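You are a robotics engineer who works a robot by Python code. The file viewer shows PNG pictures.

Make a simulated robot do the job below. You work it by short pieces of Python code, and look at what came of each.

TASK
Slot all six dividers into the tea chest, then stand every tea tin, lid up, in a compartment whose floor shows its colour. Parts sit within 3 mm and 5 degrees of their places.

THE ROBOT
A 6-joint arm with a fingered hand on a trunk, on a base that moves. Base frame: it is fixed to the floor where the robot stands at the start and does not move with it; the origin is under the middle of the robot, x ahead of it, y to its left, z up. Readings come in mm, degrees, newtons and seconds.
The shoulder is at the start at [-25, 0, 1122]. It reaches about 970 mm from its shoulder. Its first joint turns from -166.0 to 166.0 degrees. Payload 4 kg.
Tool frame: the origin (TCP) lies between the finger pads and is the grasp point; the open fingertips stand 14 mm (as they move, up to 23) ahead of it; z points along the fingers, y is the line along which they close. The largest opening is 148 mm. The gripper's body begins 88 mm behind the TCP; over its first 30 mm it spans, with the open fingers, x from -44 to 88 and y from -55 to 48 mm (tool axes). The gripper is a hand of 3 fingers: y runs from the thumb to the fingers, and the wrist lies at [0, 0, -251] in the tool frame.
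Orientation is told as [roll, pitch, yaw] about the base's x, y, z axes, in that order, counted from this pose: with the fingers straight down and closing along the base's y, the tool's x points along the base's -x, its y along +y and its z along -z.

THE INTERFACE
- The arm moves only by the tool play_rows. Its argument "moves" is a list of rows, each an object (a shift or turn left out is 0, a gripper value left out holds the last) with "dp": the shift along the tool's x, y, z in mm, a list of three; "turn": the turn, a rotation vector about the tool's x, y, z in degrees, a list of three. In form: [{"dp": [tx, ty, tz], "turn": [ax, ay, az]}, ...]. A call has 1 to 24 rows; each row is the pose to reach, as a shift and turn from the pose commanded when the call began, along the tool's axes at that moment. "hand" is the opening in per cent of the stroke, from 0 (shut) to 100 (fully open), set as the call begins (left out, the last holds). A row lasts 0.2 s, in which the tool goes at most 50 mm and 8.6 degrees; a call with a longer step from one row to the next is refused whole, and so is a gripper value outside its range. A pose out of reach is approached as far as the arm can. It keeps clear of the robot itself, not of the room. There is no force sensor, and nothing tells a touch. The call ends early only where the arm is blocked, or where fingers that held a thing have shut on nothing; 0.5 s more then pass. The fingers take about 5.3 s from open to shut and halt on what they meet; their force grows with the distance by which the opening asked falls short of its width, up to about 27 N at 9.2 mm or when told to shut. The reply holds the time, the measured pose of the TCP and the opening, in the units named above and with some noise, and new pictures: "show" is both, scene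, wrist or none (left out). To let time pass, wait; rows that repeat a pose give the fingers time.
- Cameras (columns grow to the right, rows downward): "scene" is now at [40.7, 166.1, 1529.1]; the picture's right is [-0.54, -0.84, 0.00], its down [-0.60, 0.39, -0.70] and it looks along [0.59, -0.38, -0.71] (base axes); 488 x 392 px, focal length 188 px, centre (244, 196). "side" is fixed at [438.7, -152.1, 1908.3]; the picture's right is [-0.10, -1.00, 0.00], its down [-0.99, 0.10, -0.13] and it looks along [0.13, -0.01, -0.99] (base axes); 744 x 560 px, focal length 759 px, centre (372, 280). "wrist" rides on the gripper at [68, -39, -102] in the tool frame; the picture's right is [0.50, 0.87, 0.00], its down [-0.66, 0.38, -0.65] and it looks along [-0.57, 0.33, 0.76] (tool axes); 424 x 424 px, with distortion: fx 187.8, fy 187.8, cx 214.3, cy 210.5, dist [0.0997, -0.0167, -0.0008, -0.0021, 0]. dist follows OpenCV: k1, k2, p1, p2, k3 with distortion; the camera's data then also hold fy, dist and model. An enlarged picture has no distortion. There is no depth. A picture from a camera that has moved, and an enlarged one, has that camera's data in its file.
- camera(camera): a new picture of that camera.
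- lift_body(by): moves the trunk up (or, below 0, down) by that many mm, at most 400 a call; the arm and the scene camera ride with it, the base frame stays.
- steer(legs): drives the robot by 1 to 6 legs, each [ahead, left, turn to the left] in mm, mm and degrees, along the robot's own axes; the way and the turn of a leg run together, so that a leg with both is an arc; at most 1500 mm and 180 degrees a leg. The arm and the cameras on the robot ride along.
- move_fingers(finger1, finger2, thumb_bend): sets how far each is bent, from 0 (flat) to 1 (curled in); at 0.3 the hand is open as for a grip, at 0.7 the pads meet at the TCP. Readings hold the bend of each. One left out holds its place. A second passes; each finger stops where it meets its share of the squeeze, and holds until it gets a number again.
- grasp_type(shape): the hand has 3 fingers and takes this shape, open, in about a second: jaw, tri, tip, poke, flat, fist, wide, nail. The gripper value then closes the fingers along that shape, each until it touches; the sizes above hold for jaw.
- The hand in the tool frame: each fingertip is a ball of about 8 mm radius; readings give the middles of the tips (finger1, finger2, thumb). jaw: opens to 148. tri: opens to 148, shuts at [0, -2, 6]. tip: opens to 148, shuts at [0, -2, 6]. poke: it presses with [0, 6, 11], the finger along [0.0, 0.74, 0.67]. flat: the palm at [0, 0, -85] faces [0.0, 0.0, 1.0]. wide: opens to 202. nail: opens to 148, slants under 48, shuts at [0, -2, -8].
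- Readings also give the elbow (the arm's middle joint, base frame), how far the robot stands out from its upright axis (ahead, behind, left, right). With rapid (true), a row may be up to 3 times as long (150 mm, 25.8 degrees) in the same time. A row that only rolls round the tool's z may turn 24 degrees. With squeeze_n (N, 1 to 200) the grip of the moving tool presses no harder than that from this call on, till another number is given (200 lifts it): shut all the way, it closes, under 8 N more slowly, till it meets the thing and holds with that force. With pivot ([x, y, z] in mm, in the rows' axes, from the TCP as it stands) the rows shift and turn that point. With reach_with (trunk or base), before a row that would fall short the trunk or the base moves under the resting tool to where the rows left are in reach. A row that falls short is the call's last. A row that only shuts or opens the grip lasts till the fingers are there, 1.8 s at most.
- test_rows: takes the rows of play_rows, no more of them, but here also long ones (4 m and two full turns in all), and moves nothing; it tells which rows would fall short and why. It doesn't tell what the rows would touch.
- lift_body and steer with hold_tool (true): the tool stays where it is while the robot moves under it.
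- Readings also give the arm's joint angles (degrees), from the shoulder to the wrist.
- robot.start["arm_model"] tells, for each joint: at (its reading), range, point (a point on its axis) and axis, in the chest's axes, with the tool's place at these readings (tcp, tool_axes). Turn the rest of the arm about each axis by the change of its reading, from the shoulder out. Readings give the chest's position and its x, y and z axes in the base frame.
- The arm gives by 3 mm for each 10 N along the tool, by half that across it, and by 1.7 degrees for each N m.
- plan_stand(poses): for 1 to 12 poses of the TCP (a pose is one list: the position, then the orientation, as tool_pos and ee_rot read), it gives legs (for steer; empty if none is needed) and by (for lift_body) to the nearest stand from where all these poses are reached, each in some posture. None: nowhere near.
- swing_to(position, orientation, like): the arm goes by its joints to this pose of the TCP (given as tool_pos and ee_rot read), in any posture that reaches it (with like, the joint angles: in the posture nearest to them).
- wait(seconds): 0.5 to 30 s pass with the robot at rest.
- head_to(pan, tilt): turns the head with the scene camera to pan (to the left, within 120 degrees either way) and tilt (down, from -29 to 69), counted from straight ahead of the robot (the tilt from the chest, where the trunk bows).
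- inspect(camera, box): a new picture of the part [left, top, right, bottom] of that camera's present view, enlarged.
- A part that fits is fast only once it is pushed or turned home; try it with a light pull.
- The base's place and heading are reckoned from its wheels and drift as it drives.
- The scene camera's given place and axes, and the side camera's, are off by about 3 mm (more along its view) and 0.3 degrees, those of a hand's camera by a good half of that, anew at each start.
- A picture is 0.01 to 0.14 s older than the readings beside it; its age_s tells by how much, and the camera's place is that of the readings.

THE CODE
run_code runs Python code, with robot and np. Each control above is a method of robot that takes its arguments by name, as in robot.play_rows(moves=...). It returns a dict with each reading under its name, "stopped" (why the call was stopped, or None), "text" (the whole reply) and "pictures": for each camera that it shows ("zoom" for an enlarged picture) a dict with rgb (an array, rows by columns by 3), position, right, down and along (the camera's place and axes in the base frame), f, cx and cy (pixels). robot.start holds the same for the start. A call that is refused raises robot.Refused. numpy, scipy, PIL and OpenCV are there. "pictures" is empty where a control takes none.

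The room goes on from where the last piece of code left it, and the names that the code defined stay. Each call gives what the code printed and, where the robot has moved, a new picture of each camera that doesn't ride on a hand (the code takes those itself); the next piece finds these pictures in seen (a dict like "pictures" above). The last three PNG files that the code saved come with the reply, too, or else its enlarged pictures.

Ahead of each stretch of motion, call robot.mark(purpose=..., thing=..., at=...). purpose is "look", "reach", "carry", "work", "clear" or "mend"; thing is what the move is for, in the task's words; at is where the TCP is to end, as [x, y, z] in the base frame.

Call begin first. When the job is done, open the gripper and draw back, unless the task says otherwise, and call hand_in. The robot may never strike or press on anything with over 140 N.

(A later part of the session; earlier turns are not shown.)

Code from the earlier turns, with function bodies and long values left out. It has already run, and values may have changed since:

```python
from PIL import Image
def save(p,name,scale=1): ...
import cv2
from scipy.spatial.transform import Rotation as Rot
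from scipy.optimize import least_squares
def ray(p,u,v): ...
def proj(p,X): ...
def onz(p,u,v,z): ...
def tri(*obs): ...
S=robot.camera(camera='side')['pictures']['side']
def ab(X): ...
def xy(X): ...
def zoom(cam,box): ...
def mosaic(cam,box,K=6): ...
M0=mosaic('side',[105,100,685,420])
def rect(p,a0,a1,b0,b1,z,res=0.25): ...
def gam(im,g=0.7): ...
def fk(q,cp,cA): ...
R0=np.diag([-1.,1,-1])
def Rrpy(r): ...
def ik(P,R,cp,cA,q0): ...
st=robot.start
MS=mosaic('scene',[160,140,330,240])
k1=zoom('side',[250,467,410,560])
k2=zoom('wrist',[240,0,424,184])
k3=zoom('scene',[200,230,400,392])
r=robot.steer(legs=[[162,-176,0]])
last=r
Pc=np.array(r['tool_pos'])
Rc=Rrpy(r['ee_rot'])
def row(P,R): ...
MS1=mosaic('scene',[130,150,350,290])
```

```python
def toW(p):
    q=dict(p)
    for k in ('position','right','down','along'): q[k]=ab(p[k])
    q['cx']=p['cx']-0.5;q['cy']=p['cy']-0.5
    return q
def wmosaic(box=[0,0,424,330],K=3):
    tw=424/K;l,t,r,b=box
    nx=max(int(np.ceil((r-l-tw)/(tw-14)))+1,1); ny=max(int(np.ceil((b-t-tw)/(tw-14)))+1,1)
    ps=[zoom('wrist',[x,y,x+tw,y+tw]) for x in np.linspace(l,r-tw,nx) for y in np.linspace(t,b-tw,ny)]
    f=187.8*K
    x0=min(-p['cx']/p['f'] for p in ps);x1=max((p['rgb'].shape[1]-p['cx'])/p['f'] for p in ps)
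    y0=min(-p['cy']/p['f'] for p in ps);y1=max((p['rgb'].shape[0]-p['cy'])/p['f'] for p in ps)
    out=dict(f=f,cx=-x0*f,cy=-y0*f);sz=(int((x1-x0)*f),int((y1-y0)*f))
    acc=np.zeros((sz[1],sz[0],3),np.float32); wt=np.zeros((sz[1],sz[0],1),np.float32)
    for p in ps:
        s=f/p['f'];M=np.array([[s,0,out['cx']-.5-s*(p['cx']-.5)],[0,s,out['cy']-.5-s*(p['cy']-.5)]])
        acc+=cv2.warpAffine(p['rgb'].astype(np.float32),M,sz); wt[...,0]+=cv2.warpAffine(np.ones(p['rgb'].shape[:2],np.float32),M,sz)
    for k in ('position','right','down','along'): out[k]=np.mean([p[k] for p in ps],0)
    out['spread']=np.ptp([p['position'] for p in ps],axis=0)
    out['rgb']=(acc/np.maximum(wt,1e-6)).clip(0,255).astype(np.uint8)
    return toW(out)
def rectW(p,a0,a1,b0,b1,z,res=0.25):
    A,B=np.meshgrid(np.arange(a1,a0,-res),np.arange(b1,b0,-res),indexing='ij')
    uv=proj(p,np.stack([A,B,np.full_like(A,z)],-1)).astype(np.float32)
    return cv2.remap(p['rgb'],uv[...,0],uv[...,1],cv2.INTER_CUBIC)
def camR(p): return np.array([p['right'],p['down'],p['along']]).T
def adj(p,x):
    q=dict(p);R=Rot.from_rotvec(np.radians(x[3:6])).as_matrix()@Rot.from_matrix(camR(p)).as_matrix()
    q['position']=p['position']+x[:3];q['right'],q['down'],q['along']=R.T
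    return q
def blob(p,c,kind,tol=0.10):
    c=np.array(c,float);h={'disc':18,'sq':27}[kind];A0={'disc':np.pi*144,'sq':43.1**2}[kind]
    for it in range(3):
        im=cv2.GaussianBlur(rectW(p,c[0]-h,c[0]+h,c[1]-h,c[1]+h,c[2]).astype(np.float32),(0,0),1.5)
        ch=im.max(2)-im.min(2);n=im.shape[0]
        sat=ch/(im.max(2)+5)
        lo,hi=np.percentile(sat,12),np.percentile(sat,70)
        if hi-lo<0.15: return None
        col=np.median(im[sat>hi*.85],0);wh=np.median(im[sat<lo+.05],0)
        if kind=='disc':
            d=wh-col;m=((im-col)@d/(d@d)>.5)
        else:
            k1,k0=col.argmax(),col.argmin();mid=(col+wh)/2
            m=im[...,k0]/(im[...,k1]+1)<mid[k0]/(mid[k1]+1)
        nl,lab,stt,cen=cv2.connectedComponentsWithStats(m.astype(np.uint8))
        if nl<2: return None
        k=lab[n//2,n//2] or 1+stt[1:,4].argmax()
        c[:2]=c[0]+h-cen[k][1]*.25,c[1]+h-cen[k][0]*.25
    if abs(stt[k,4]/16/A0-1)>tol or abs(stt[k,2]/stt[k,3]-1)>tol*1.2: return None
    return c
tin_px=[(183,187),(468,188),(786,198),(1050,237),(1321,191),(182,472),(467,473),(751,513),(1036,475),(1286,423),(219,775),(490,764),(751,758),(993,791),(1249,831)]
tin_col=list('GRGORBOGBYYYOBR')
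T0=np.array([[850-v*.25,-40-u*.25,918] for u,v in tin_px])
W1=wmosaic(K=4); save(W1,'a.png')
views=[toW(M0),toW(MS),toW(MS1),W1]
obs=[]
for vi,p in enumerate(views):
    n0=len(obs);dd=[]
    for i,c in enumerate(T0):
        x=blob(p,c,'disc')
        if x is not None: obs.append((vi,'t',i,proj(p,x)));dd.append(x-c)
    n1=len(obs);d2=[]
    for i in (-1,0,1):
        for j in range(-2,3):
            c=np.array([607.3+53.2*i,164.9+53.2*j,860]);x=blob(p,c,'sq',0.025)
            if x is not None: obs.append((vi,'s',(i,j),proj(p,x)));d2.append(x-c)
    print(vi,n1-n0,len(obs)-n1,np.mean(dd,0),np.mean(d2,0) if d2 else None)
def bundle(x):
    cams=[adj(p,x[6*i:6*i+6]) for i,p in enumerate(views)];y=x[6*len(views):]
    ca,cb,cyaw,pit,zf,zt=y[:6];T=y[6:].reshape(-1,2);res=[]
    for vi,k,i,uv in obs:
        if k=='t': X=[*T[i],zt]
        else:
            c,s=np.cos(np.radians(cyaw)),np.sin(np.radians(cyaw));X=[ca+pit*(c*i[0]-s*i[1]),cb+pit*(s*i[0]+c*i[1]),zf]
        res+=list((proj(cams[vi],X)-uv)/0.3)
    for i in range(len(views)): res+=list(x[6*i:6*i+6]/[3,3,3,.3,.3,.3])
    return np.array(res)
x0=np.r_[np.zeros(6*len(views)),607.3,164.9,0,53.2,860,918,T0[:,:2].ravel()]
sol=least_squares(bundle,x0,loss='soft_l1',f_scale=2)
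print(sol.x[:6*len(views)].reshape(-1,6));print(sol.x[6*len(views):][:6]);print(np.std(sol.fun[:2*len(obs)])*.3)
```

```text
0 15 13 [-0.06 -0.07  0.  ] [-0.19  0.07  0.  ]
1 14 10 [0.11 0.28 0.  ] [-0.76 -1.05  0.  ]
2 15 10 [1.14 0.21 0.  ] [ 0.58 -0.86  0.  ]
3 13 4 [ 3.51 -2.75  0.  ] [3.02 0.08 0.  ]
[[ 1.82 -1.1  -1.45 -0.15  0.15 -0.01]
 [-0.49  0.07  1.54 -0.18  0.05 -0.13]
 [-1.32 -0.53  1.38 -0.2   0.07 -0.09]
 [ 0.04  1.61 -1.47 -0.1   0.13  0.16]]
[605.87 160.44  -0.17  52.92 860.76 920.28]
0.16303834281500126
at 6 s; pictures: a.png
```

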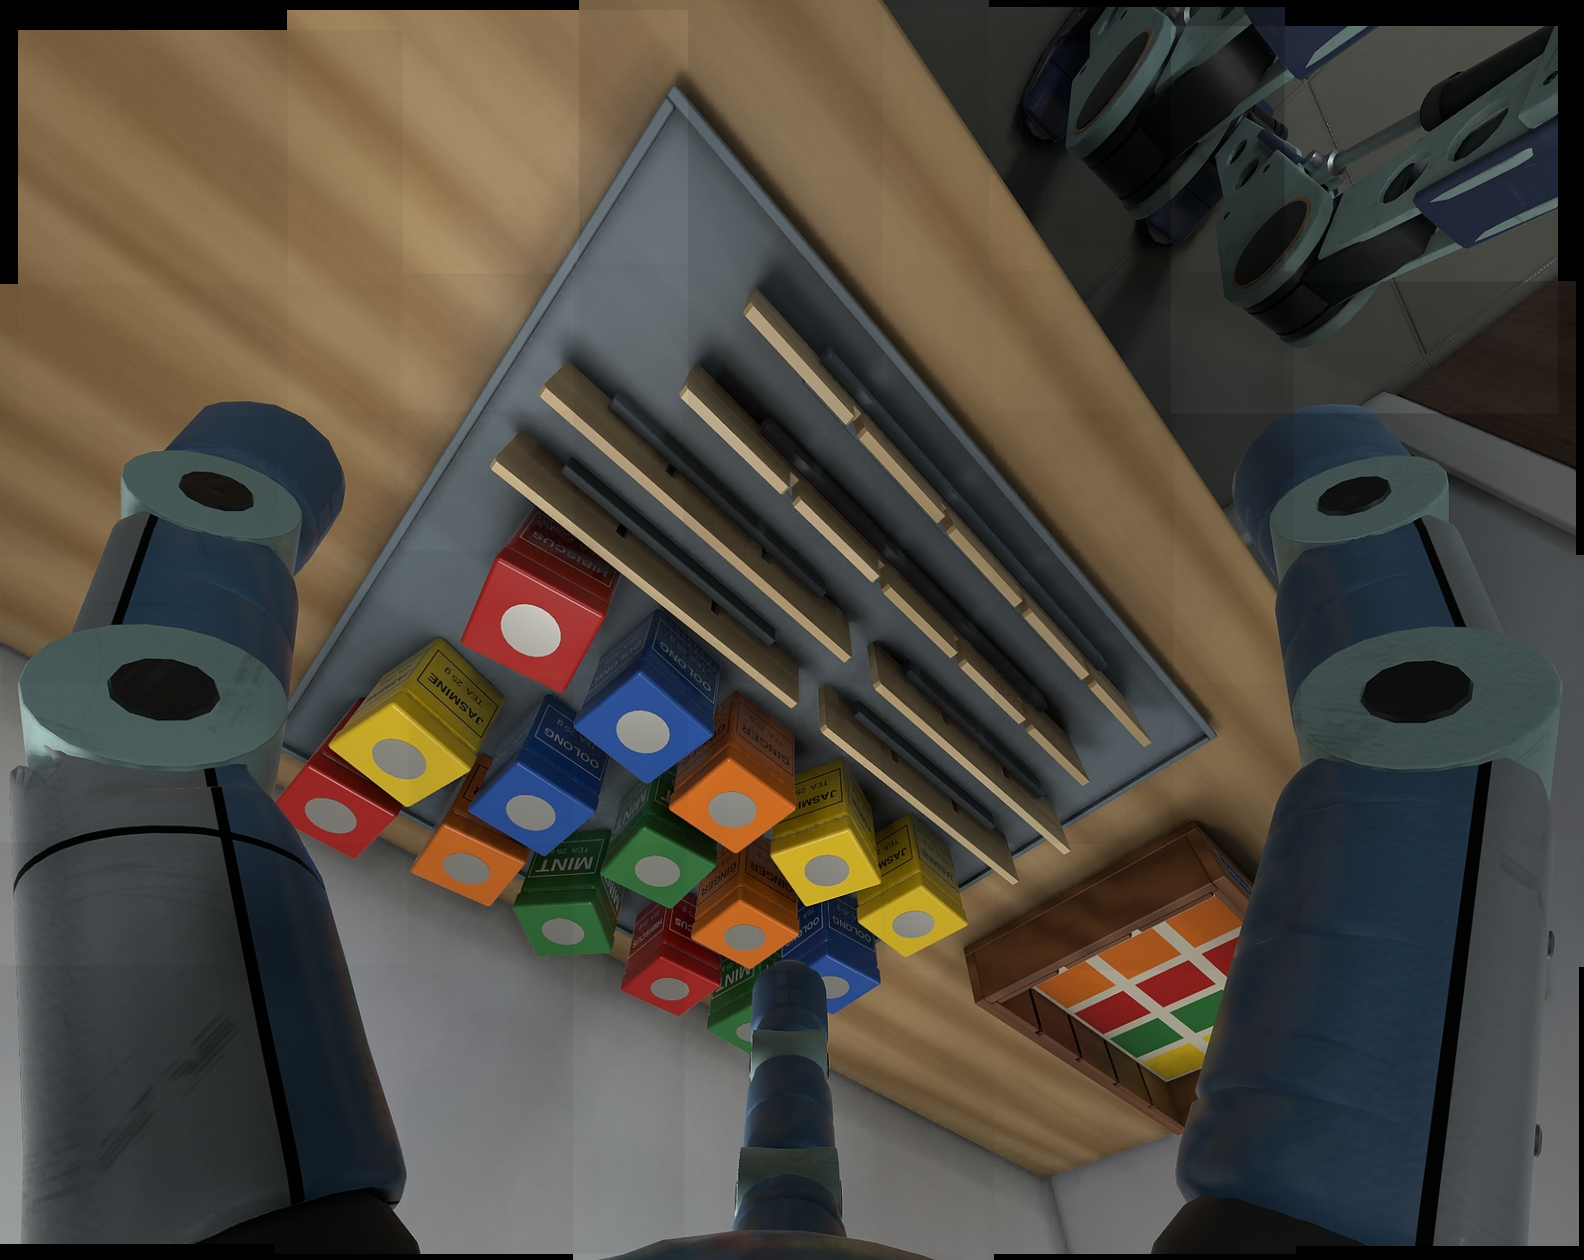

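```python
from scipy.ndimage import map_coordinates, gaussian_filter1d
xs=sol.x[:24].reshape(-1,6).copy()
cams=[adj(p,xs[i]) for i,p in enumerate(views)]
SIDEPOSE={k:cams[0][k] for k in ('position','right','down','along')}
TIN=np.c_[sol.x[30:].reshape(-1,2),np.full(15,sol.x[29])]
def Rz(d): return Rot.from_euler('z',d,degrees=True).as_matrix()
def edge_obs(p,segs,rng,step=6,thr=3.0):
    if 'fl' not in p: p['fl']=np.sqrt(p['rgb'].astype(np.float32)*255)
    im=p['fl'];out=[];ss=np.arange(-rng-3,rng+3.01,.5)
    for si,(A,B) in enumerate(segs):
        if min((A-p['position'])@p['along'],(B-p['position'])@p['along'])<20: continue
        a,b=proj(p,A),proj(p,B);L=np.linalg.norm(b-a)
        if L<3: continue
        d=(b-a)/L;n=np.array([-d[1],d[0]]);N=int(np.clip(L/step,2,25));w=min(2.5,L/5)
        for t in (np.arange(N)+.5)/N*.8+.1:
            c=a+(b-a)*t
            if not(rng+6<c[0]<im.shape[1]-rng-6 and rng+6<c[1]<im.shape[0]-rng-6): continue
            if 'mask' in p and p['mask'][int(c[1]),int(c[0])]: continue
            pts=c+ss[:,None,None]*n+np.linspace(-w,w,5)[None,:,None]*d
            pr=np.stack([map_coordinates(im[...,k],[pts[...,1],pts[...,0]],order=1).mean(1) for k in range(3)],1)
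            g=np.linalg.norm(gaussian_filter1d(pr,1.6,axis=0,order=1),axis=1)*2
            gw=g*np.exp(-.5*(ss/rng)**2);k=6+gw[6:-6].argmax()
            k=k-1+g[k-1:k+2].argmax()
            if g[k]<thr or g[k]<g[k-1] or g[k]<g[k+1]: continue
            o=ss[k]+.25*(g[k-1]-g[k+1])/(g[k-1]-2*g[k]+g[k+1]-1e-9)
            out.append((si,*(c+o*n)))
    return np.array(out).reshape(-1,3)
def edge_res(p,segs,o):
    if not len(o): return np.zeros(0)
    S_=np.array(segs)[o[:,0].astype(int)];a,b=proj(p,S_[:,0]),proj(p,S_[:,1]);d=b-a;d/=np.linalg.norm(d,axis=1)[:,None]
    e=o[:,1:]-a;return d[:,0]*e[:,1]-d[:,1]*e[:,0]
def edge_fit(model,x0,ps,sig,rngs=(8,5,3,2),camfun=None):
    x0=np.array(x0,float);x=x0.copy();cf=camfun or (lambda x,i,p:p)
    for p in ps:
        if 'fl' not in p: p['fl']=np.sqrt(p['rgb'].astype(np.float32)*255)
    for rng in rngs:
        O=[edge_obs(cf(x,i,p),model(x,i),rng) for i,p in enumerate(ps)]
        f=lambda x:np.concatenate([edge_res(cf(x,i,p),model(x,i),O[i]) for i,p in enumerate(ps)]+[(x-x0)/np.array(sig)*.5])
        s=least_squares(f,x,loss='cauchy',f_scale=max(.4,rng/6));x=s.x
    rr=[edge_res(cf(x,i,p),model(x,i),O[i]) for i,p in enumerate(ps)]
    return x,[(len(r),int((abs(r)<.7).sum())) for r in rr]
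def overlay(p,segs,name=None,pad=40,scale=1,g=0.7,maxw=1400):
    uv=proj(p,np.array(segs).reshape(-1,3));H,W=p['rgb'].shape[:2]
    l,t=np.maximum(uv.min(0)-pad,0).astype(int);r,b=np.minimum(uv.max(0)+pad,[W,H]).astype(int)
    scale=min(scale,maxw/max(r-l,b-t))
    im=cv2.resize(gam(p['rgb'][t:b,l:r],g),None,fx=scale,fy=scale,interpolation=cv2.INTER_CUBIC)
    for a,c in (((uv-[l,t]+.5)*scale-.5)*16).clip(-1e6,1e6).astype(int).reshape(-1,2,2): cv2.line(im,tuple(map(int,a)),tuple(map(int,c)),(0,255,255),1,cv2.LINE_AA,4)
    if name: Image.fromarray(im).save(name)
    return im
def loop(P): return [(np.array(P[i],float),np.array(P[(i+1)%len(P)],float)) for i in range(len(P))]
def xf(segs,c,R): return [(R@a+c,R@b+c) for a,b in segs]
PIT=52.92
def div_top(L,long,t=4,sw=7.2):
    e=[-L/2]+([v for k in (-1.5,-.5,.5,1.5) for v in (k*PIT-sw/2,k*PIT+sw/2)] if long else [])+[L/2]
    return [s for u,v in zip(e[::2],e[1::2]) for s in loop([(-t/2,u,0),(t/2,u,0),(t/2,v,0),(-t/2,v,0)])]
def reW(a,b,z0,z1): return onz(cams[0],*proj(views[0],[a,b,z0]),z1)
DIV=[]
for (u,v,lg) in [(748,480,1),(748,340,1),(389,199,0),(1109,201,0),(389,59,0),(1109,61,0)]:
    c=reW(620-v/4,-40-u/4,897,899.3)
    m=lambda x,i:xf(div_top(x[4],lg,x[5],x[6]),x[:3],Rz(x[3]))
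    x,n=edge_fit(m,[*c,-.17,264.4 if lg else 158.6,4,7.2],cams,[3,3,3,1,2,1,1],rngs=(4,3,2,2));print(x,n);DIV.append(x)
def rim(x,i=0):
    A,B=x[4]/2,x[5]/2
    return xf(loop([(-A,-B,0),(A,-B,0),(A,B,0),(-A,B,0)]),x[:3],Rz(x[3]))
print(edge_fit(rim,[605.87,160.44,900,-.17,178,284],cams,[3,3,3,1,2,2],rngs=(4,3,2,2)))
def liner(A,B,sw):
    s=[]
    for sg in (-1,1):
        for j in range(-2,3): s+=loop([(sg*A,j*PIT-(PIT-sw)/2,0),(sg*(A+4),j*PIT-(PIT-sw)/2,0),(sg*(A+4),j*PIT+(PIT-sw)/2,0),(sg*A,j*PIT+(PIT-sw)/2,0)])
        for j in range(-1,2): s+=loop([(j*PIT-(PIT-sw)/2,sg*B,0),(j*PIT-(PIT-sw)/2,sg*(B+4),0),(j*PIT+(PIT-sw)/2,sg*(B+4),0),(j*PIT+(PIT-sw)/2,sg*B,0)])
    return s
ml=lambda x,i:xf(liner(*x[4:7]),x[:3],Rz(x[3]))
xl,n=edge_fit(ml,[605.87,160.44,900,-.17,77.3,130.2,7.2],cams,[3,3,3,1,2,2,1],rngs=(4,3,2,2));print(xl,n)
overlay(cams[0],ml(xl,0),'a.png');overlay(cams[2],ml(xl,0),'b.png',scale=2.5)
def sq(w,z=0): h=w/2;return loop([(-h,-h,z),(h,-h,z),(h,h,z),(-h,h,z)])
ang0=[-4,3,-41,5,-3,4,2,5,-2,-14,-4,-21,-1,-6,10];TANG=[]
for i in range(15):
    x,n=edge_fit(lambda x,k:xf(sq(x[1],-.7),TIN[i],Rz(x[0])),[ang0[i],45.5],cams[:1],[5,2],rngs=(6,4,3,3));TANG.append(x[0]);print(i,tin_col[i],TIN[i],x,n)
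overlay(cams[0],[s for i in range(15) for s in xf(sq(46,-1),TIN[i],Rz(TANG[i]))],'c.png')
```

```text
[ 499.03 -230.53  898.46   -0.15  265.01    4.11    7.3 ] [(280, 280), (109, 108), (126, 126), (192, 175)]
[ 533.99 -230.6   898.41   -0.15  264.99    4.13    7.3 ] [(280, 280), (107, 106), (124, 124), (182, 178)]
[ 569.18 -140.78  898.31   -0.16  159.11    4.14    7.2 ] [(56, 56), (54, 54), (54, 54), (54, 54)]
[ 568.71 -320.57  898.33   -0.15  159.05    4.13    7.2 ] [(56, 56), (53, 53), (54, 54), (54, 54)]
[ 604.13 -140.87  898.26   -0.16  159.12    4.16    7.2 ] [(56, 56), (54, 54), (54, 54), (54, 54)]
[ 603.64 -320.63  898.31   -0.16  159.05    4.15    7.2 ] [(56, 56), (49, 42), (54, 54), (54, 54)]
(array([606.22, 160.68, 899.68,  -0.17, 178.23, 284.28]), [(100, 100), (100, 85), (100, 84), (52, 52)])
[606.07 160.51 900.31  -0.16  77.33 130.37   7.24] [(865, 709), (330, 227), (414, 318), (169, 144)]
0 G [800.94 -89.44 920.28] [-4.28 46.11] [(100, 56)]
1 R [ 800.73 -160.31  920.28] [ 2.81 44.99] [(98, 57)]
2 G [ 798.28 -239.61  920.28] [-42.12  45.98] [(99, 43)]
3 O [ 788.55 -305.43  920.28] [ 4.69 45.18] [(100, 73)]
4 R [ 800.13 -372.9   920.28] [-3.18 44.95] [(96, 57)]
5 B [730.12 -89.27 920.28] [ 3.9  45.99] [(99, 67)]
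6 O [ 729.91 -160.18  920.28] [ 2.05 45.66] [(100, 52)]
7 G [ 719.95 -230.91  920.28] [ 5.15 45.21] [(100, 50)]
8 B [ 729.5  -301.93  920.28] [-2.19 45.36] [(100, 50)]
9 Y [ 742.4  -364.16  920.28] [-14.31  45.29] [(100, 50)]
10 Y [654.53 -98.4  920.28] [-3.77 46.  ] [(100, 68)]
11 Y [ 657.4  -165.91  920.28] [-21.02  45.99] [(96, 66)]
12 O [ 658.86 -230.95  920.28] [-0.86 45.46] [(99, 51)]
13 B [ 650.82 -291.27  920.28] [-5.72 45.38] [(100, 50)]
14 R [ 640.95 -354.97  920.28] [10.17 45.27] [(100, 50)]
at 6 s; pictures: a.png, b.png, c.png
```

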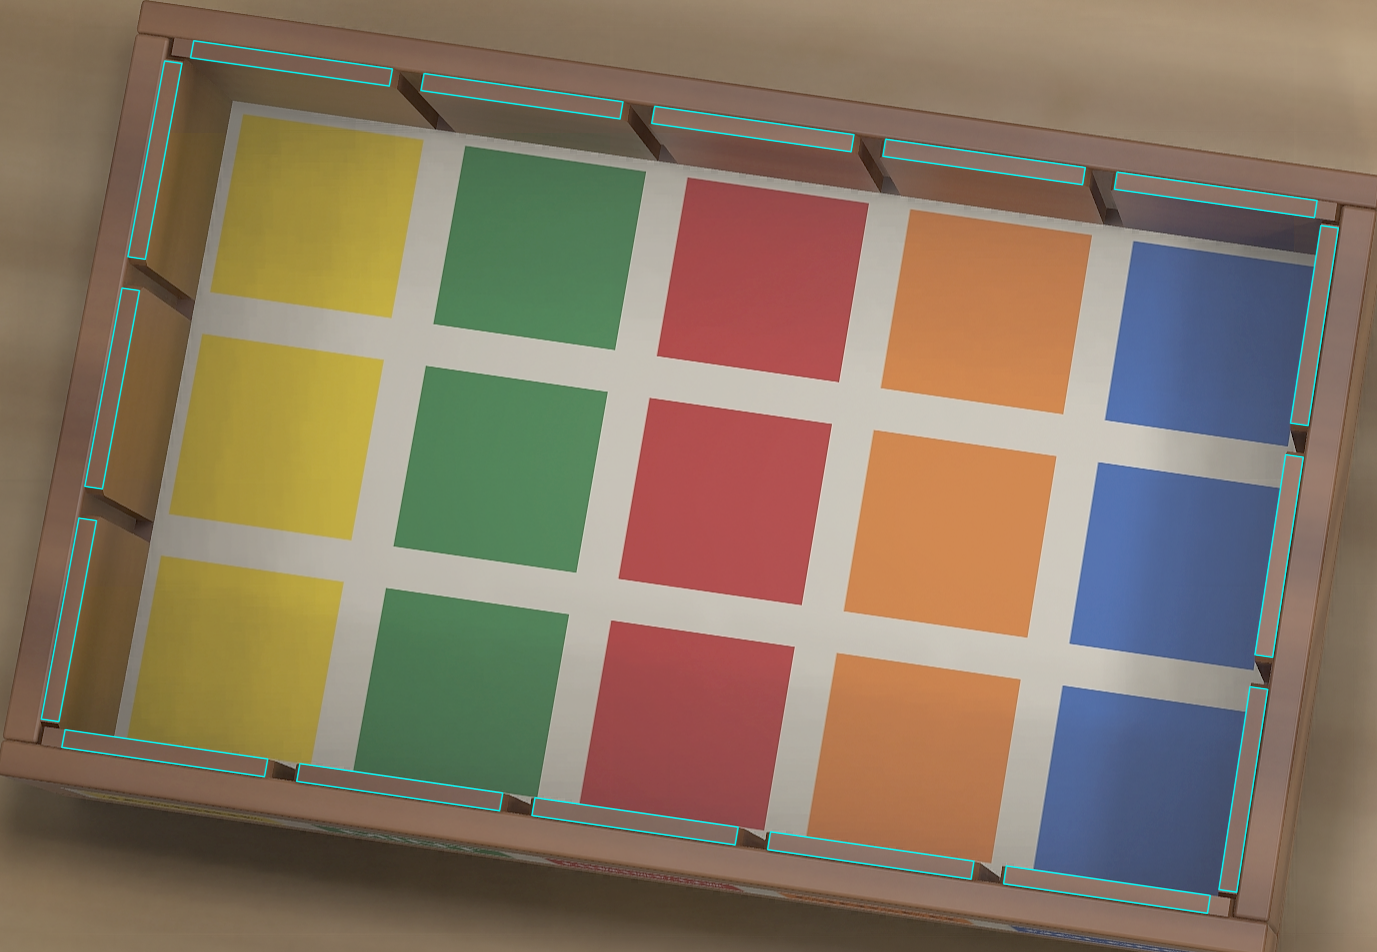

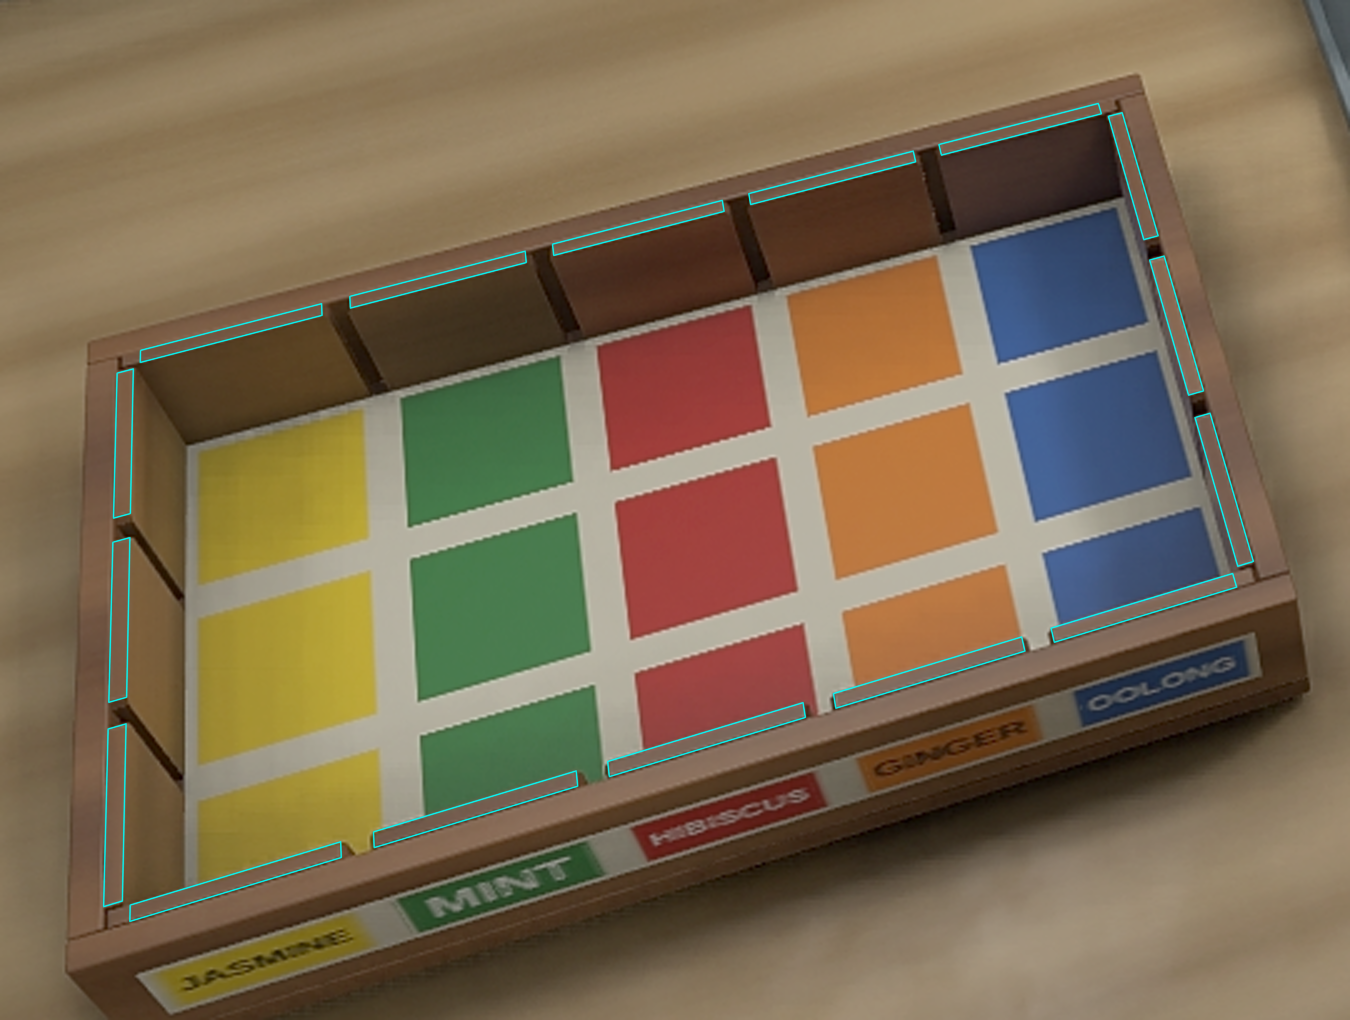

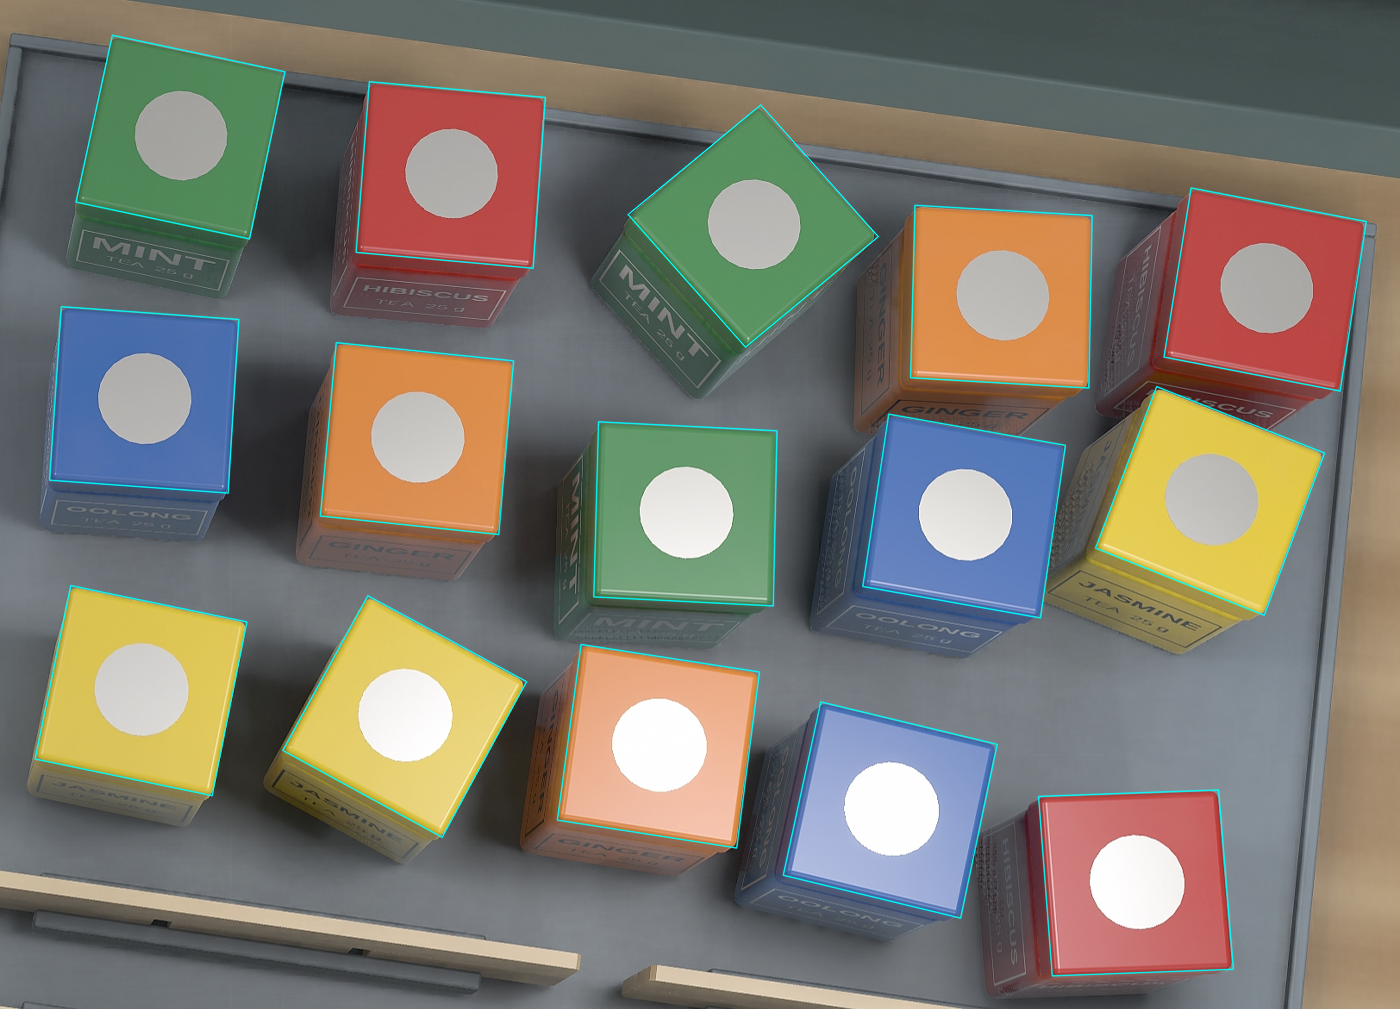

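```python
CH=np.array([606.0,160.48,900.3]);CYAW=-0.16
RW=Rz(13.6)   # base -> bench frame
def Rpsi(psi): return Rz(psi)@R0
Pc=ab([423.5,-440.7,1095.2]);Rc=RW@Rrpy([0.03,0,0])
LOG=[]
def state(r):
    P=ab(r['tool_pos']);R=RW@Rrpy(r['ee_rot'])
    Pf,Rf,_=fk(r['joint angles'],np.array(r['chest position']),r['chest axes'])
    return P,R,ab(Pf),RW@Rf
def rv(R): return np.degrees(Rot.from_matrix(R).as_rotvec())
def RV(v): return Rot.from_rotvec(np.radians(v)).as_matrix()
def report(r):
    global last;last=r
    P,R,Pf,Rf=state(r);LOG.append((Pc.copy(),Rc.copy(),{k:v for k,v in r.items() if k!='pictures'}))
    print('t',r['t'],'cmd',Pc,'meas-cmd',P-Pc,rv(R@Rc.T),'fk-cmd',Pf-Pc,'| open',r['opening'],r['bend'],r['fingertips'],'chest',r['chest position'],('STOP '+str(r['stopped'])) if r['stopped'] else '')
def plan(wps,blend=20,v=36,w=7.0,nmin=3,n=None):
    Ps=[Pc]+[np.array(p,float) for p,_ in wps];Vs=[np.zeros(3)];Rp=Rc
    for _,R in wps: Vs.append(rv(R@Rc.T))
    Q=np.c_[Ps,Vs];pts=[Q[0]]
    for i in range(1,len(Q)-1):
        l0,l1=np.linalg.norm(Q[i,:3]-Q[i-1,:3]),np.linalg.norm(Q[i+1,:3]-Q[i,:3])
        b=blend[i-1] if np.ndim(blend) else blend; b0,b1=b if np.ndim(b) else (b,b)
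        A=Q[i]+(Q[i-1]-Q[i])*min(b0/l0,.5 if i>1 else 1);B=Q[i]+(Q[i+1]-Q[i])*min(b1/l1,.5 if i<len(Q)-2 else 1)
        pts+=[(1-t)**2*A+2*t*(1-t)*Q[i]+t*t*B for t in np.linspace(0,1,12)]
    pts=np.array(pts+[Q[-1]]);d=np.diff(pts,axis=0)
    cost=np.maximum(np.linalg.norm(d[:,:3]*[1,1,1.6],axis=1)/v,np.linalg.norm(d[:,3:],axis=1)/w)+1e-9
    s=np.r_[0,np.cumsum(cost)];N=n or int(min(24,max(nmin,np.ceil(s[-1]+2.5))))
    sp=np.minimum(np.minimum(np.arange(N)+.6,N-np.arange(N)-.5)/2.6,1);u=np.cumsum(sp)/sp.sum()*s[-1]
    X=np.stack([np.interp(u,s,pts[:,k]) for k in range(6)],1)
    return [(x[:3],RV(x[3:])@Rc) for x in X]
def play(poses,**kw):
    global Pc,Rc
    r=robot.play_rows(moves=[row(P,R) for P,R in poses],**kw)
    Pc,Rc=np.array(poses[-1][0],float),poses[-1][1].copy();report(r)
    if r['stopped']: print(r['text'])
    return r
def go(wps,hand=None,squeeze_n=None,**kw):
    k={}
    if hand is not None:k['hand']=hand
    if squeeze_n is not None:k['squeeze_n']=squeeze_n
    return play(plan(wps,**kw),**k)
def mark(purpose,thing,P): robot.mark(purpose=purpose,thing=thing,at=[float(v) for v in xy(P)])
d=DIV[0];Rg=Rpsi(-90+d[3]);G=d[:3]+Rg@[0,3.3,0]
mark('reach','long divider',G+[0,0,0])
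r=go([(G+[0,0,70],Rg),(G+[0,0,34],Rg)],hand=17,blend=[(60,30)],n=21)
print(r['text'])
W2=wmosaic(K=4);save(W2,'a.png')
c=robot.camera(camera='scene')['pictures']['scene'];u,v=proj(c,xy(Pc+[0,0,30]))
h=zoom('scene',[u-41,v-33,u+41,v+33]);save(h,'b.png',2)
```

```text
t 10.9 cmd [ 502.33 -230.53  932.46] meas-cmd [-0.24  1.68 -0.96] [-0.1  -0.1  -0.15] fk-cmd [-0.41  1.55 -0.03] | open 24.8 [0.63, 0.63, 0.64] [[18.7, 10.0, 5.8], [-17.7, 9.9, 4.9], [-0.5, -20.1, 6.4]] chest [74.7, -136.5, 1126.1] 
t: 10.9
tool_pos: [434.2, -340.5, 931.5]
ee_rot: [0.1, -0.1, -103.9]
opening: 24.8
shape: jaw
bend: [0.63, 0.63, 0.64]
fingertips: [[18.7, 10.0, 5.8], [-17.7, 9.9, 4.9], [-0.5, -20.1, 6.4]]
joint angles: [32.6, 14.8, 0.0, 126.8, 7.9, 31.8, -25.2]
elbow: [262.8, -208.6, 1454.6]
joints allow a turn about the tool's z of: [190.0, -140.0]
trunk travel left (down, up): [-272.0, 45.0]
robot x, y, heading: [130.2, -136.1, 0.1]
stands out: [364.0, 280.0, 361.0, 266.0]
chest position: [74.7, -136.5, 1126.1]
chest axes: [[0.9908, -0.0007, -0.1355], [0.0007, 1.0, -0.0001], [0.1355, 0.0, 0.9908]]
head pan, tilt: [-32.8, 45.3]
at 11 s; pictures: scene, side, a.png, b.png
```

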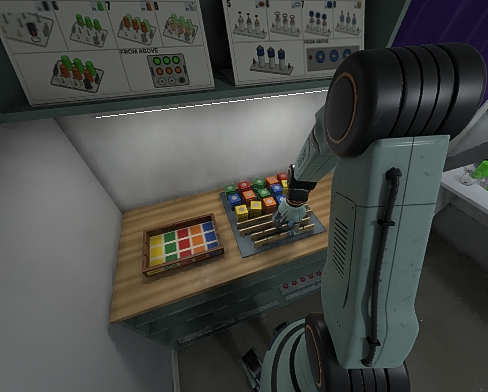

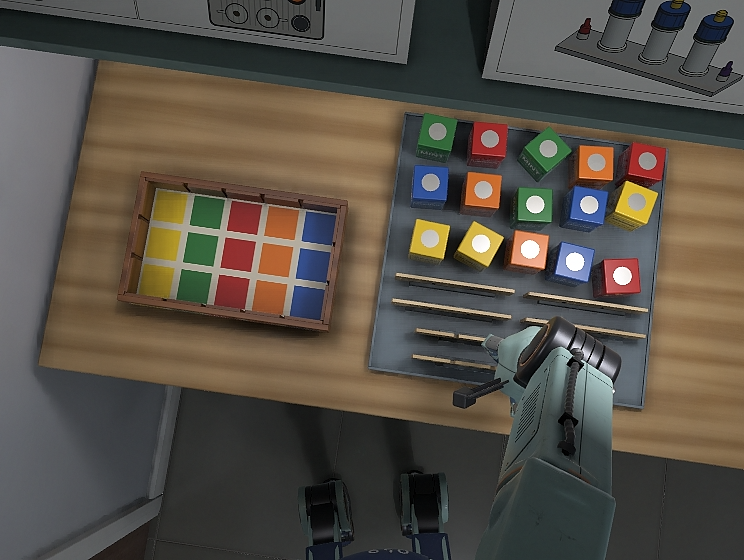

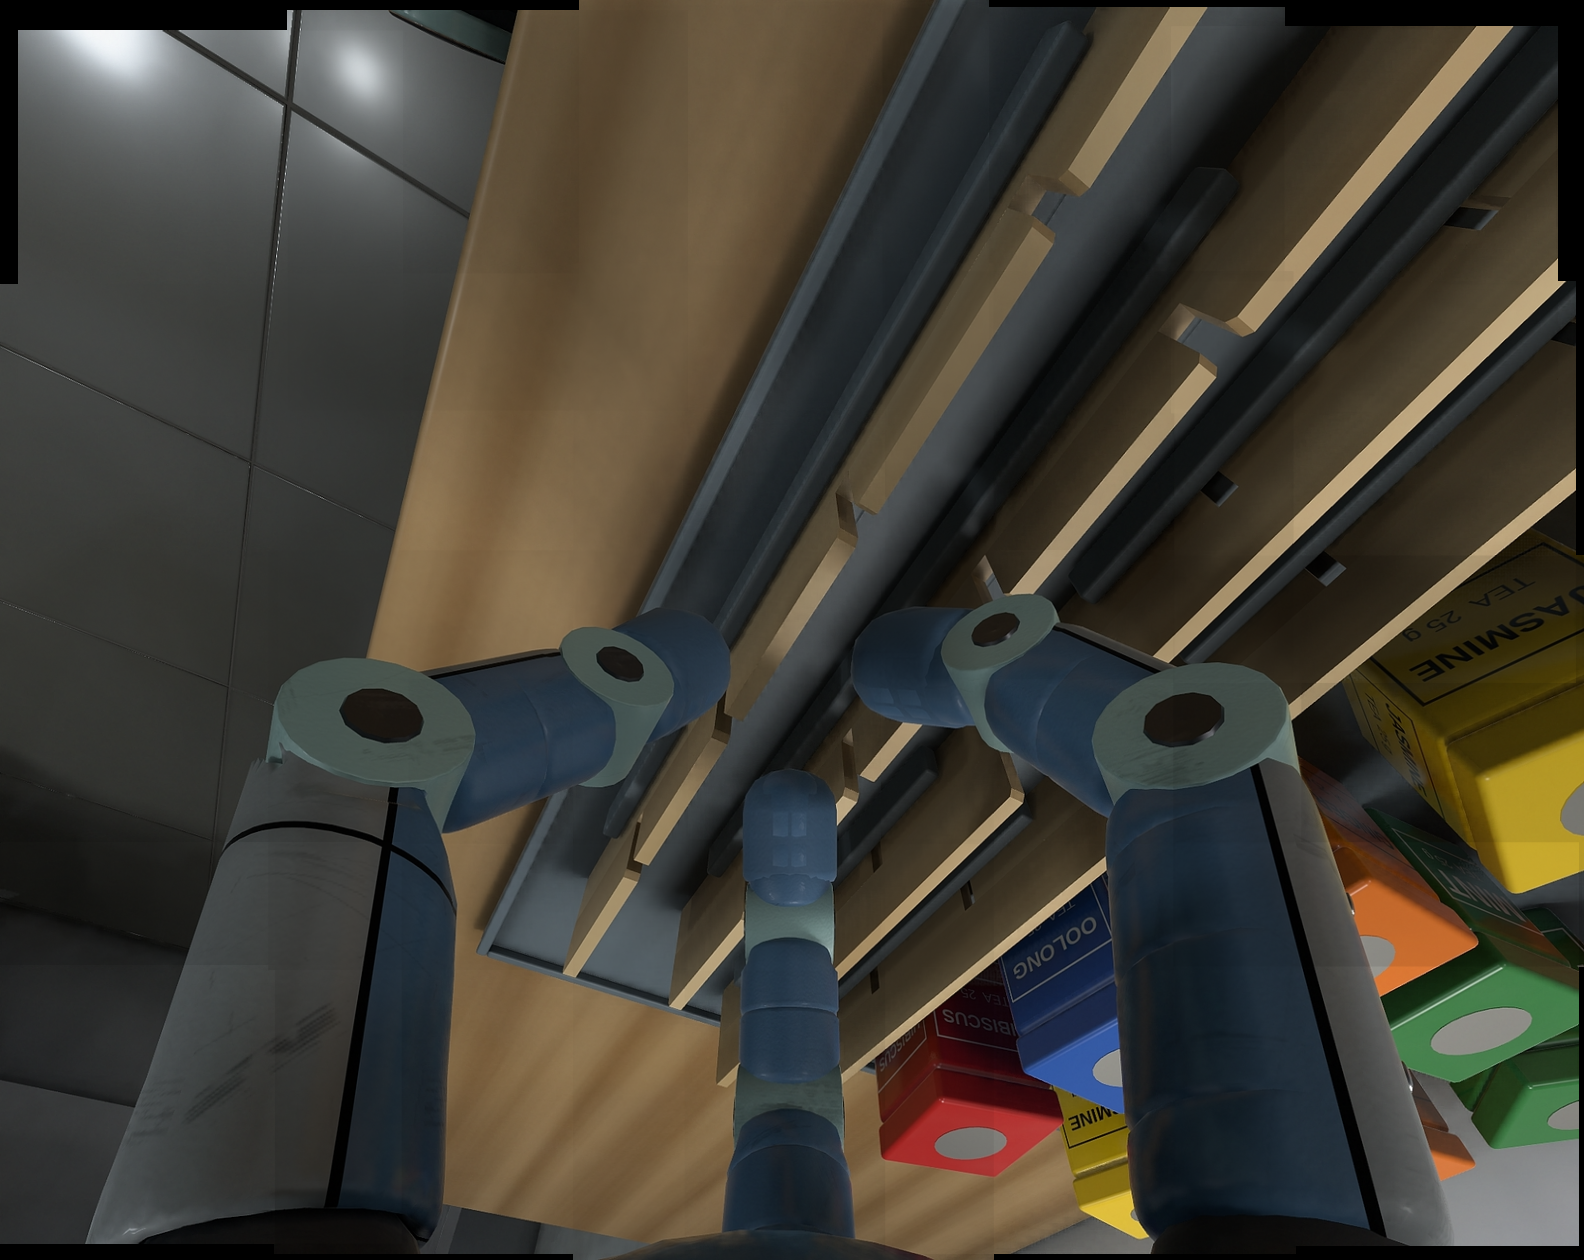

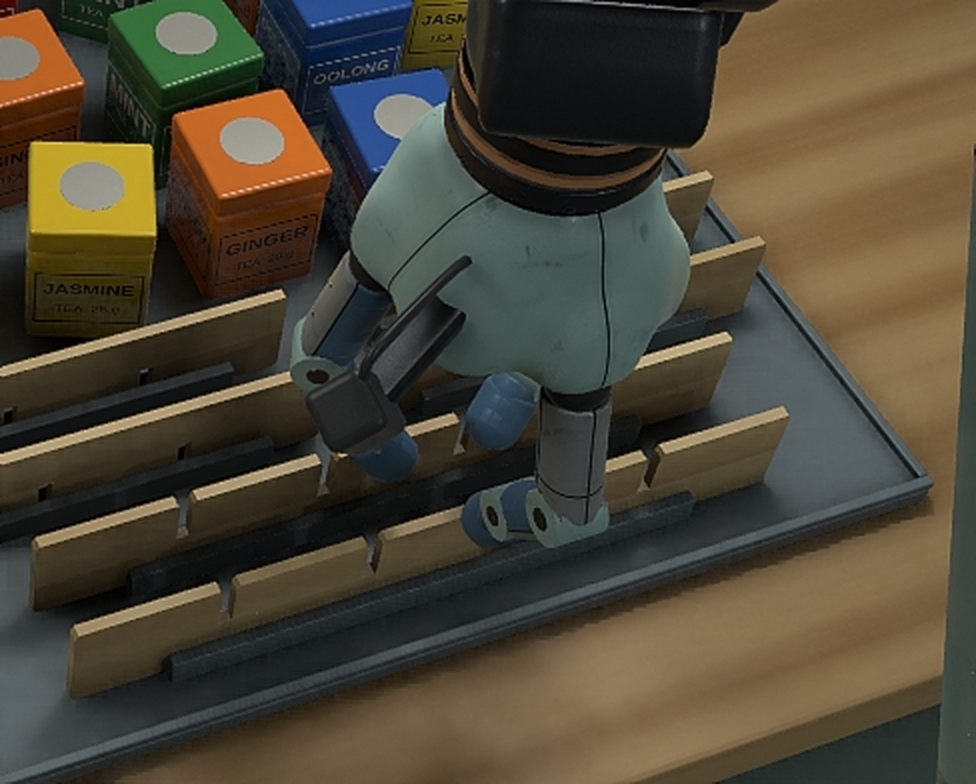

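```python
CAM0=dict(position=np.array([68.,-39.3,-102]),right=np.array([.5,.866,0]),down=np.array([-.6547,.378,-.6546]),along=np.array([-.5669,.3273,.756]))
def intool(p,C=None):
    q=dict(p);q.update(C or CAM0);return q
tips1=np.array(st['fingertips']);tips2=np.array(last['fingertips'])
def ball_segs(p,c,rad,dirv,span=80):
    v=c-p['position'];D=np.linalg.norm(v);v/=D;e1=dirv-v*(dirv@v);e1/=np.linalg.norm(e1);e2=np.cross(v,e1)
    cc=c-v*rad*rad/D;rr=rad*np.sqrt(1-rad*rad/D/D)
    P=[cc+rr*(np.cos(t)*e1+np.sin(t)*e2) for t in np.radians(np.linspace(-span,span,13))]
    return list(zip(P[:-1],P[1:]))
def tipmodel(x,i):
    T=[tips1,tips2][i];sl=np.radians([15,45][i]);p=adj(CAM0,x[:6]);s=[]
    for t in T:
        u=np.r_[t[:2]/np.linalg.norm(t[:2]),0];s+=ball_segs(p,t,x[6],-u*np.sin(sl)+np.array([0,0,np.cos(sl)]),70)
    return s
xh,n=edge_fit(tipmodel,[0]*6+[8],[intool(W1),intool(W2)],[2,2,2,.17,.17,.17,.5],rngs=(20,14,8,5,3),camfun=lambda x,i,p:adj(p,x[:6]));print('handeye',xh,n)
overlay(adj(intool(W2),xh[:6]),tipmodel(xh,1),'a.png',scale=2.5)
overlay(adj(intool(W1),xh[:6]),tipmodel(xh,0),'b.png',scale=1)
def tray_segs(idx): return [s for i in idx for s in xf(div_top(DIV[i][4],i<2,4.05,7.25),DIV[i][:3],Rz(DIV[i][3]))]
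sg=tray_segs(range(6))
xc,n=edge_fit(lambda x,i:sg,xs[3],[W2],[3,3,3,.5,.5,.5],rngs=(14,10,6,4,3),camfun=lambda x,i,p:adj(p,x));print('pnp',xc,n)
overlay(adj(W2,xc),sg,'c.png')
CAM=adj(CAM0,xh[:6])
def toolpose(p):
    R=camR(p)@camR(CAM).T;return p['position']-R@CAM['position'],R
P,R=toolpose(adj(W2,xc));print('true-cmd',P-Pc,rv(R@Rc.T))
P,R=toolpose(cams[3]);print('true-cmd',P-ab([423.5,-440.7,1095.2]),rv(R@(RW@Rrpy([0.03,0,0])).T))
R=camR(W2)@camR(CAM0).T;print('given',W2['position']-R@CAM0['position']-Pc,rv(R@Rc.T))
```

```text
handeye [-3.72 -1.69  2.36 -1.23  0.4  -0.74  8.79] [(70, 47), (60, 26)]
pnp [-0.01 -1.67 -0.38  0.11  0.23  0.04] [(514, 504)]
true-cmd [-2.08  0.95  1.3 ] [-0.39  1.24 -0.82]
true-cmd [-2.51 -1.08  0.53] [-1.2  -0.58 -0.61]
given [-0.43 -0.11  0.  ] [-0.1  -0.21 -0.11]
at 11 s; pictures: a.png, b.png, c.png
```

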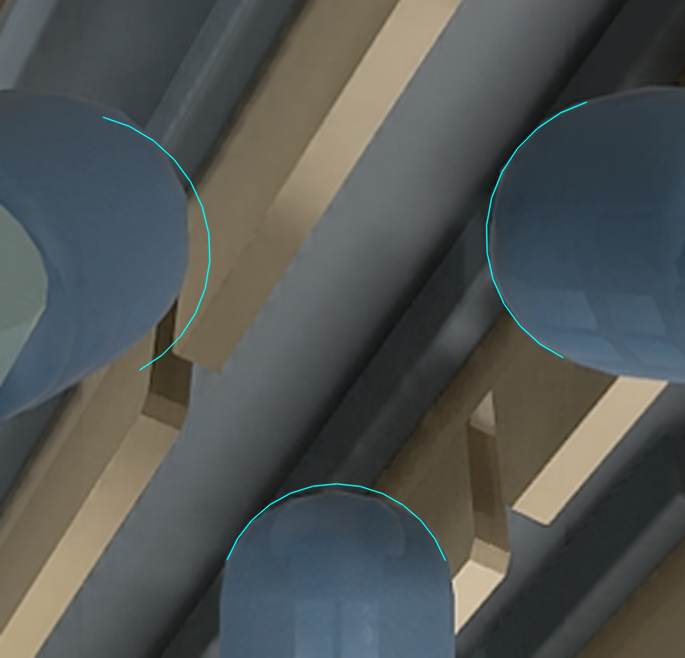

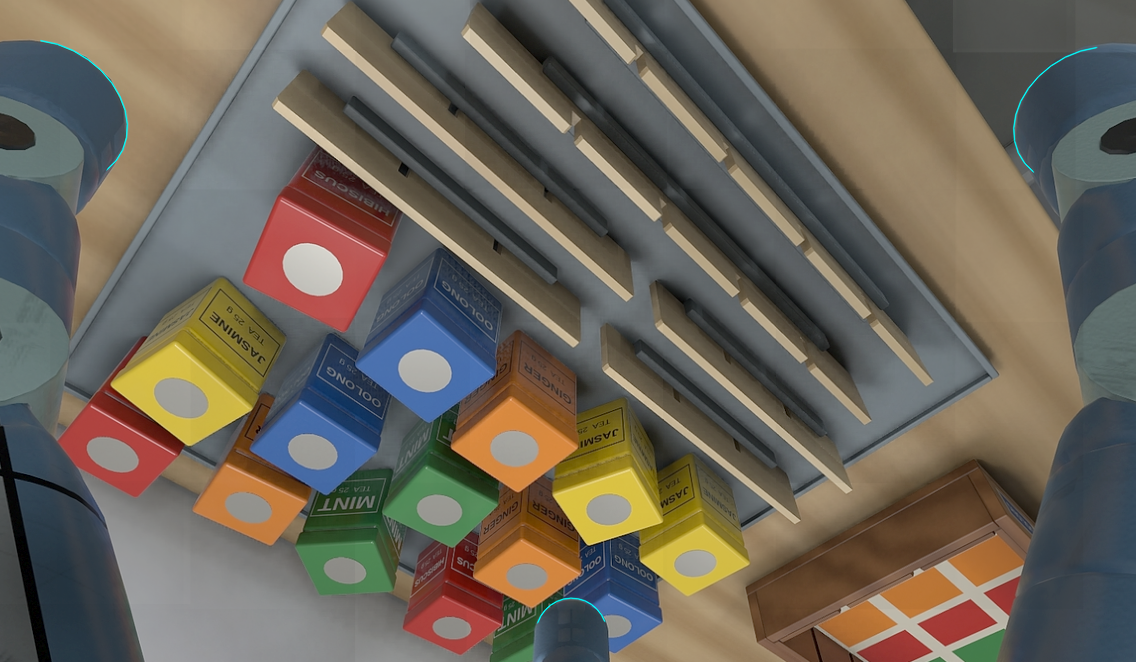

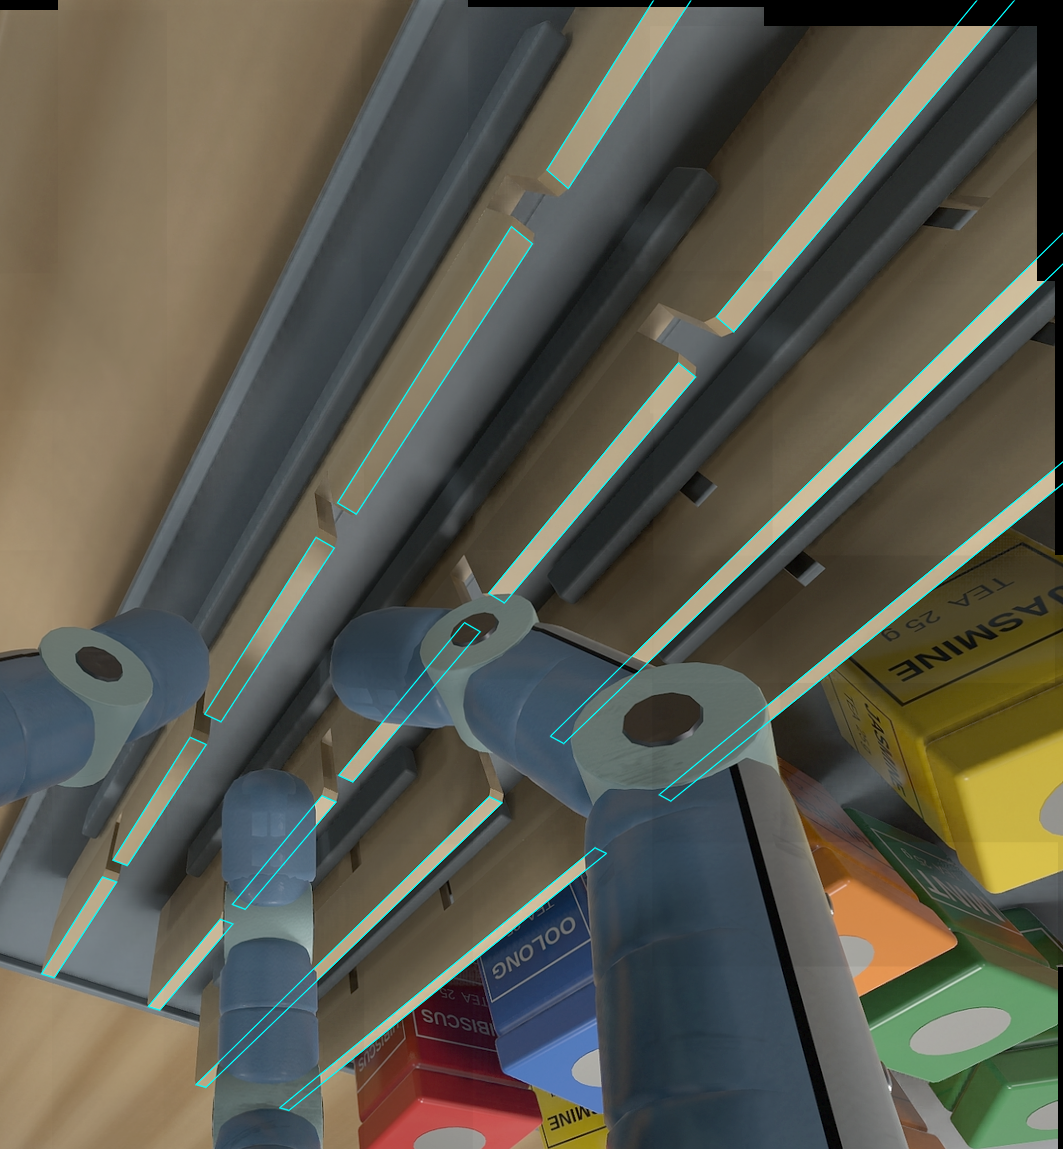

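```python
def dark(p,u,v,h):
    im=p['rgb'][int(v-h):int(v+h),int(u-h):int(u+h),1].astype(float);c=im[h-2:h+3,h-2:h+3].mean()
    m=(im<(c+np.percentile(im,70))/2).astype(np.uint8);nl,lab,stt,cen=cv2.connectedComponentsWithStats(m)
    return cen[lab[h,h]]+[int(u-h),int(v-h)]
hs=adj(toW(h),xs[2]); w2=adj(W2,xc)
print('scene check',[blob(hs,TIN[i],'disc')-TIN[i] for i in (11,12)])
# finger: 0 finger1, 1 finger2, 2 thumb; joint 0 distal, 1 middle
PO=[(0,cams[3],2,0,216,491,45),(0,cams[3],2,1,164,690,64),(0,cams[3],0,0,1355,495,45),(0,cams[3],0,1,1417,691,64),
    (0,cams[2],1,0,1001,177,8),(0,cams[2],1,1,1033,139,9),(0,cams[2],0,0,1178,316,7),(0,cams[2],0,1,1190,254,7),
    (1,w2,2,0,620,663,32),(1,w2,2,1,381,715,52),(1,w2,0,0,995,629,32),(1,w2,0,1,1184,718,52),
    (1,hs,2,0,246,257,8),(1,hs,2,1,270,260,8),(1,hs,0,1,159,188,8)]
PO=[(k,p,f,j,dark(p,u,v,hh)) for k,p,f,j,u,v,hh in PO]
FA=np.radians([30,150,-90])
def pinres(x):
    C_=adj(CAM0,x[:6]);L1,L2=x[6:8];w=x[8:10];an=x[10:14].reshape(2,2);da=x[14:20].reshape(2,3);res=[]
    for k,p,f,j,uv in PO:
        wc=[cams[3],w2][k];R=camR(wc)@camR(C_).T;P=wc['position']-R@C_['position']
        u=np.array([np.cos(FA[f]),np.sin(FA[f]),0]);nn=np.cross([0,0,1],u);t=[tips1,tips2][k][f]
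        a=np.radians(an[k]+da[k,f]);X=t+L1*(u*np.sin(a[0])-np.array([0,0,np.cos(a[0])]))
        if j: X=X+L2*(u*np.sin(a[1])-np.array([0,0,np.cos(a[1])]))
        X=X+nn*w[j]*np.sign(nn@(R.T@(p['position']-P)-X))
        res+=list((proj(p,R@X+P)-uv)/(0.5 if p['f']>1000 else 1.5))
    return np.r_[res,x[:6]/[2,2,2,.17,.17,.17],x[14:20]/.7]
s=least_squares(pinres,np.r_[np.zeros(6),17,30,10,11,10,-10,50,35,np.zeros(6)],loss='soft_l1');print(s.x,np.std(s.fun))
CAM=adj(CAM0,s.x[:6])
P,R=toolpose(w2);print('true-cmd',P-Pc,rv(R@Rc.T))
P,R=toolpose(cams[3]);print('true-cmd',P-ab([423.5,-440.7,1095.2]),rv(R@(RW@Rrpy([0.03,0,0])).T))
```

```text
scene check [array([0.11, 0.12, 0.  ]), array([0.09, 0.06, 0.  ])]
[ -1.88   1.32   3.94  -0.1    0.06  -0.45  19.11  33.93   8.52   9.3  -11.29 -20.69  33.71  35.01   0.86  -0.28  -0.31  -0.78   0.     0.78] 5.215501003445145
true-cmd [-2.81 -0.07  3.28] [-0.04  0.12 -0.52]
true-cmd [-1.34 -1.54  2.5 ] [-0.18  0.03 -0.32]
at 11 s; pictures: none, as the robot has not moved
```

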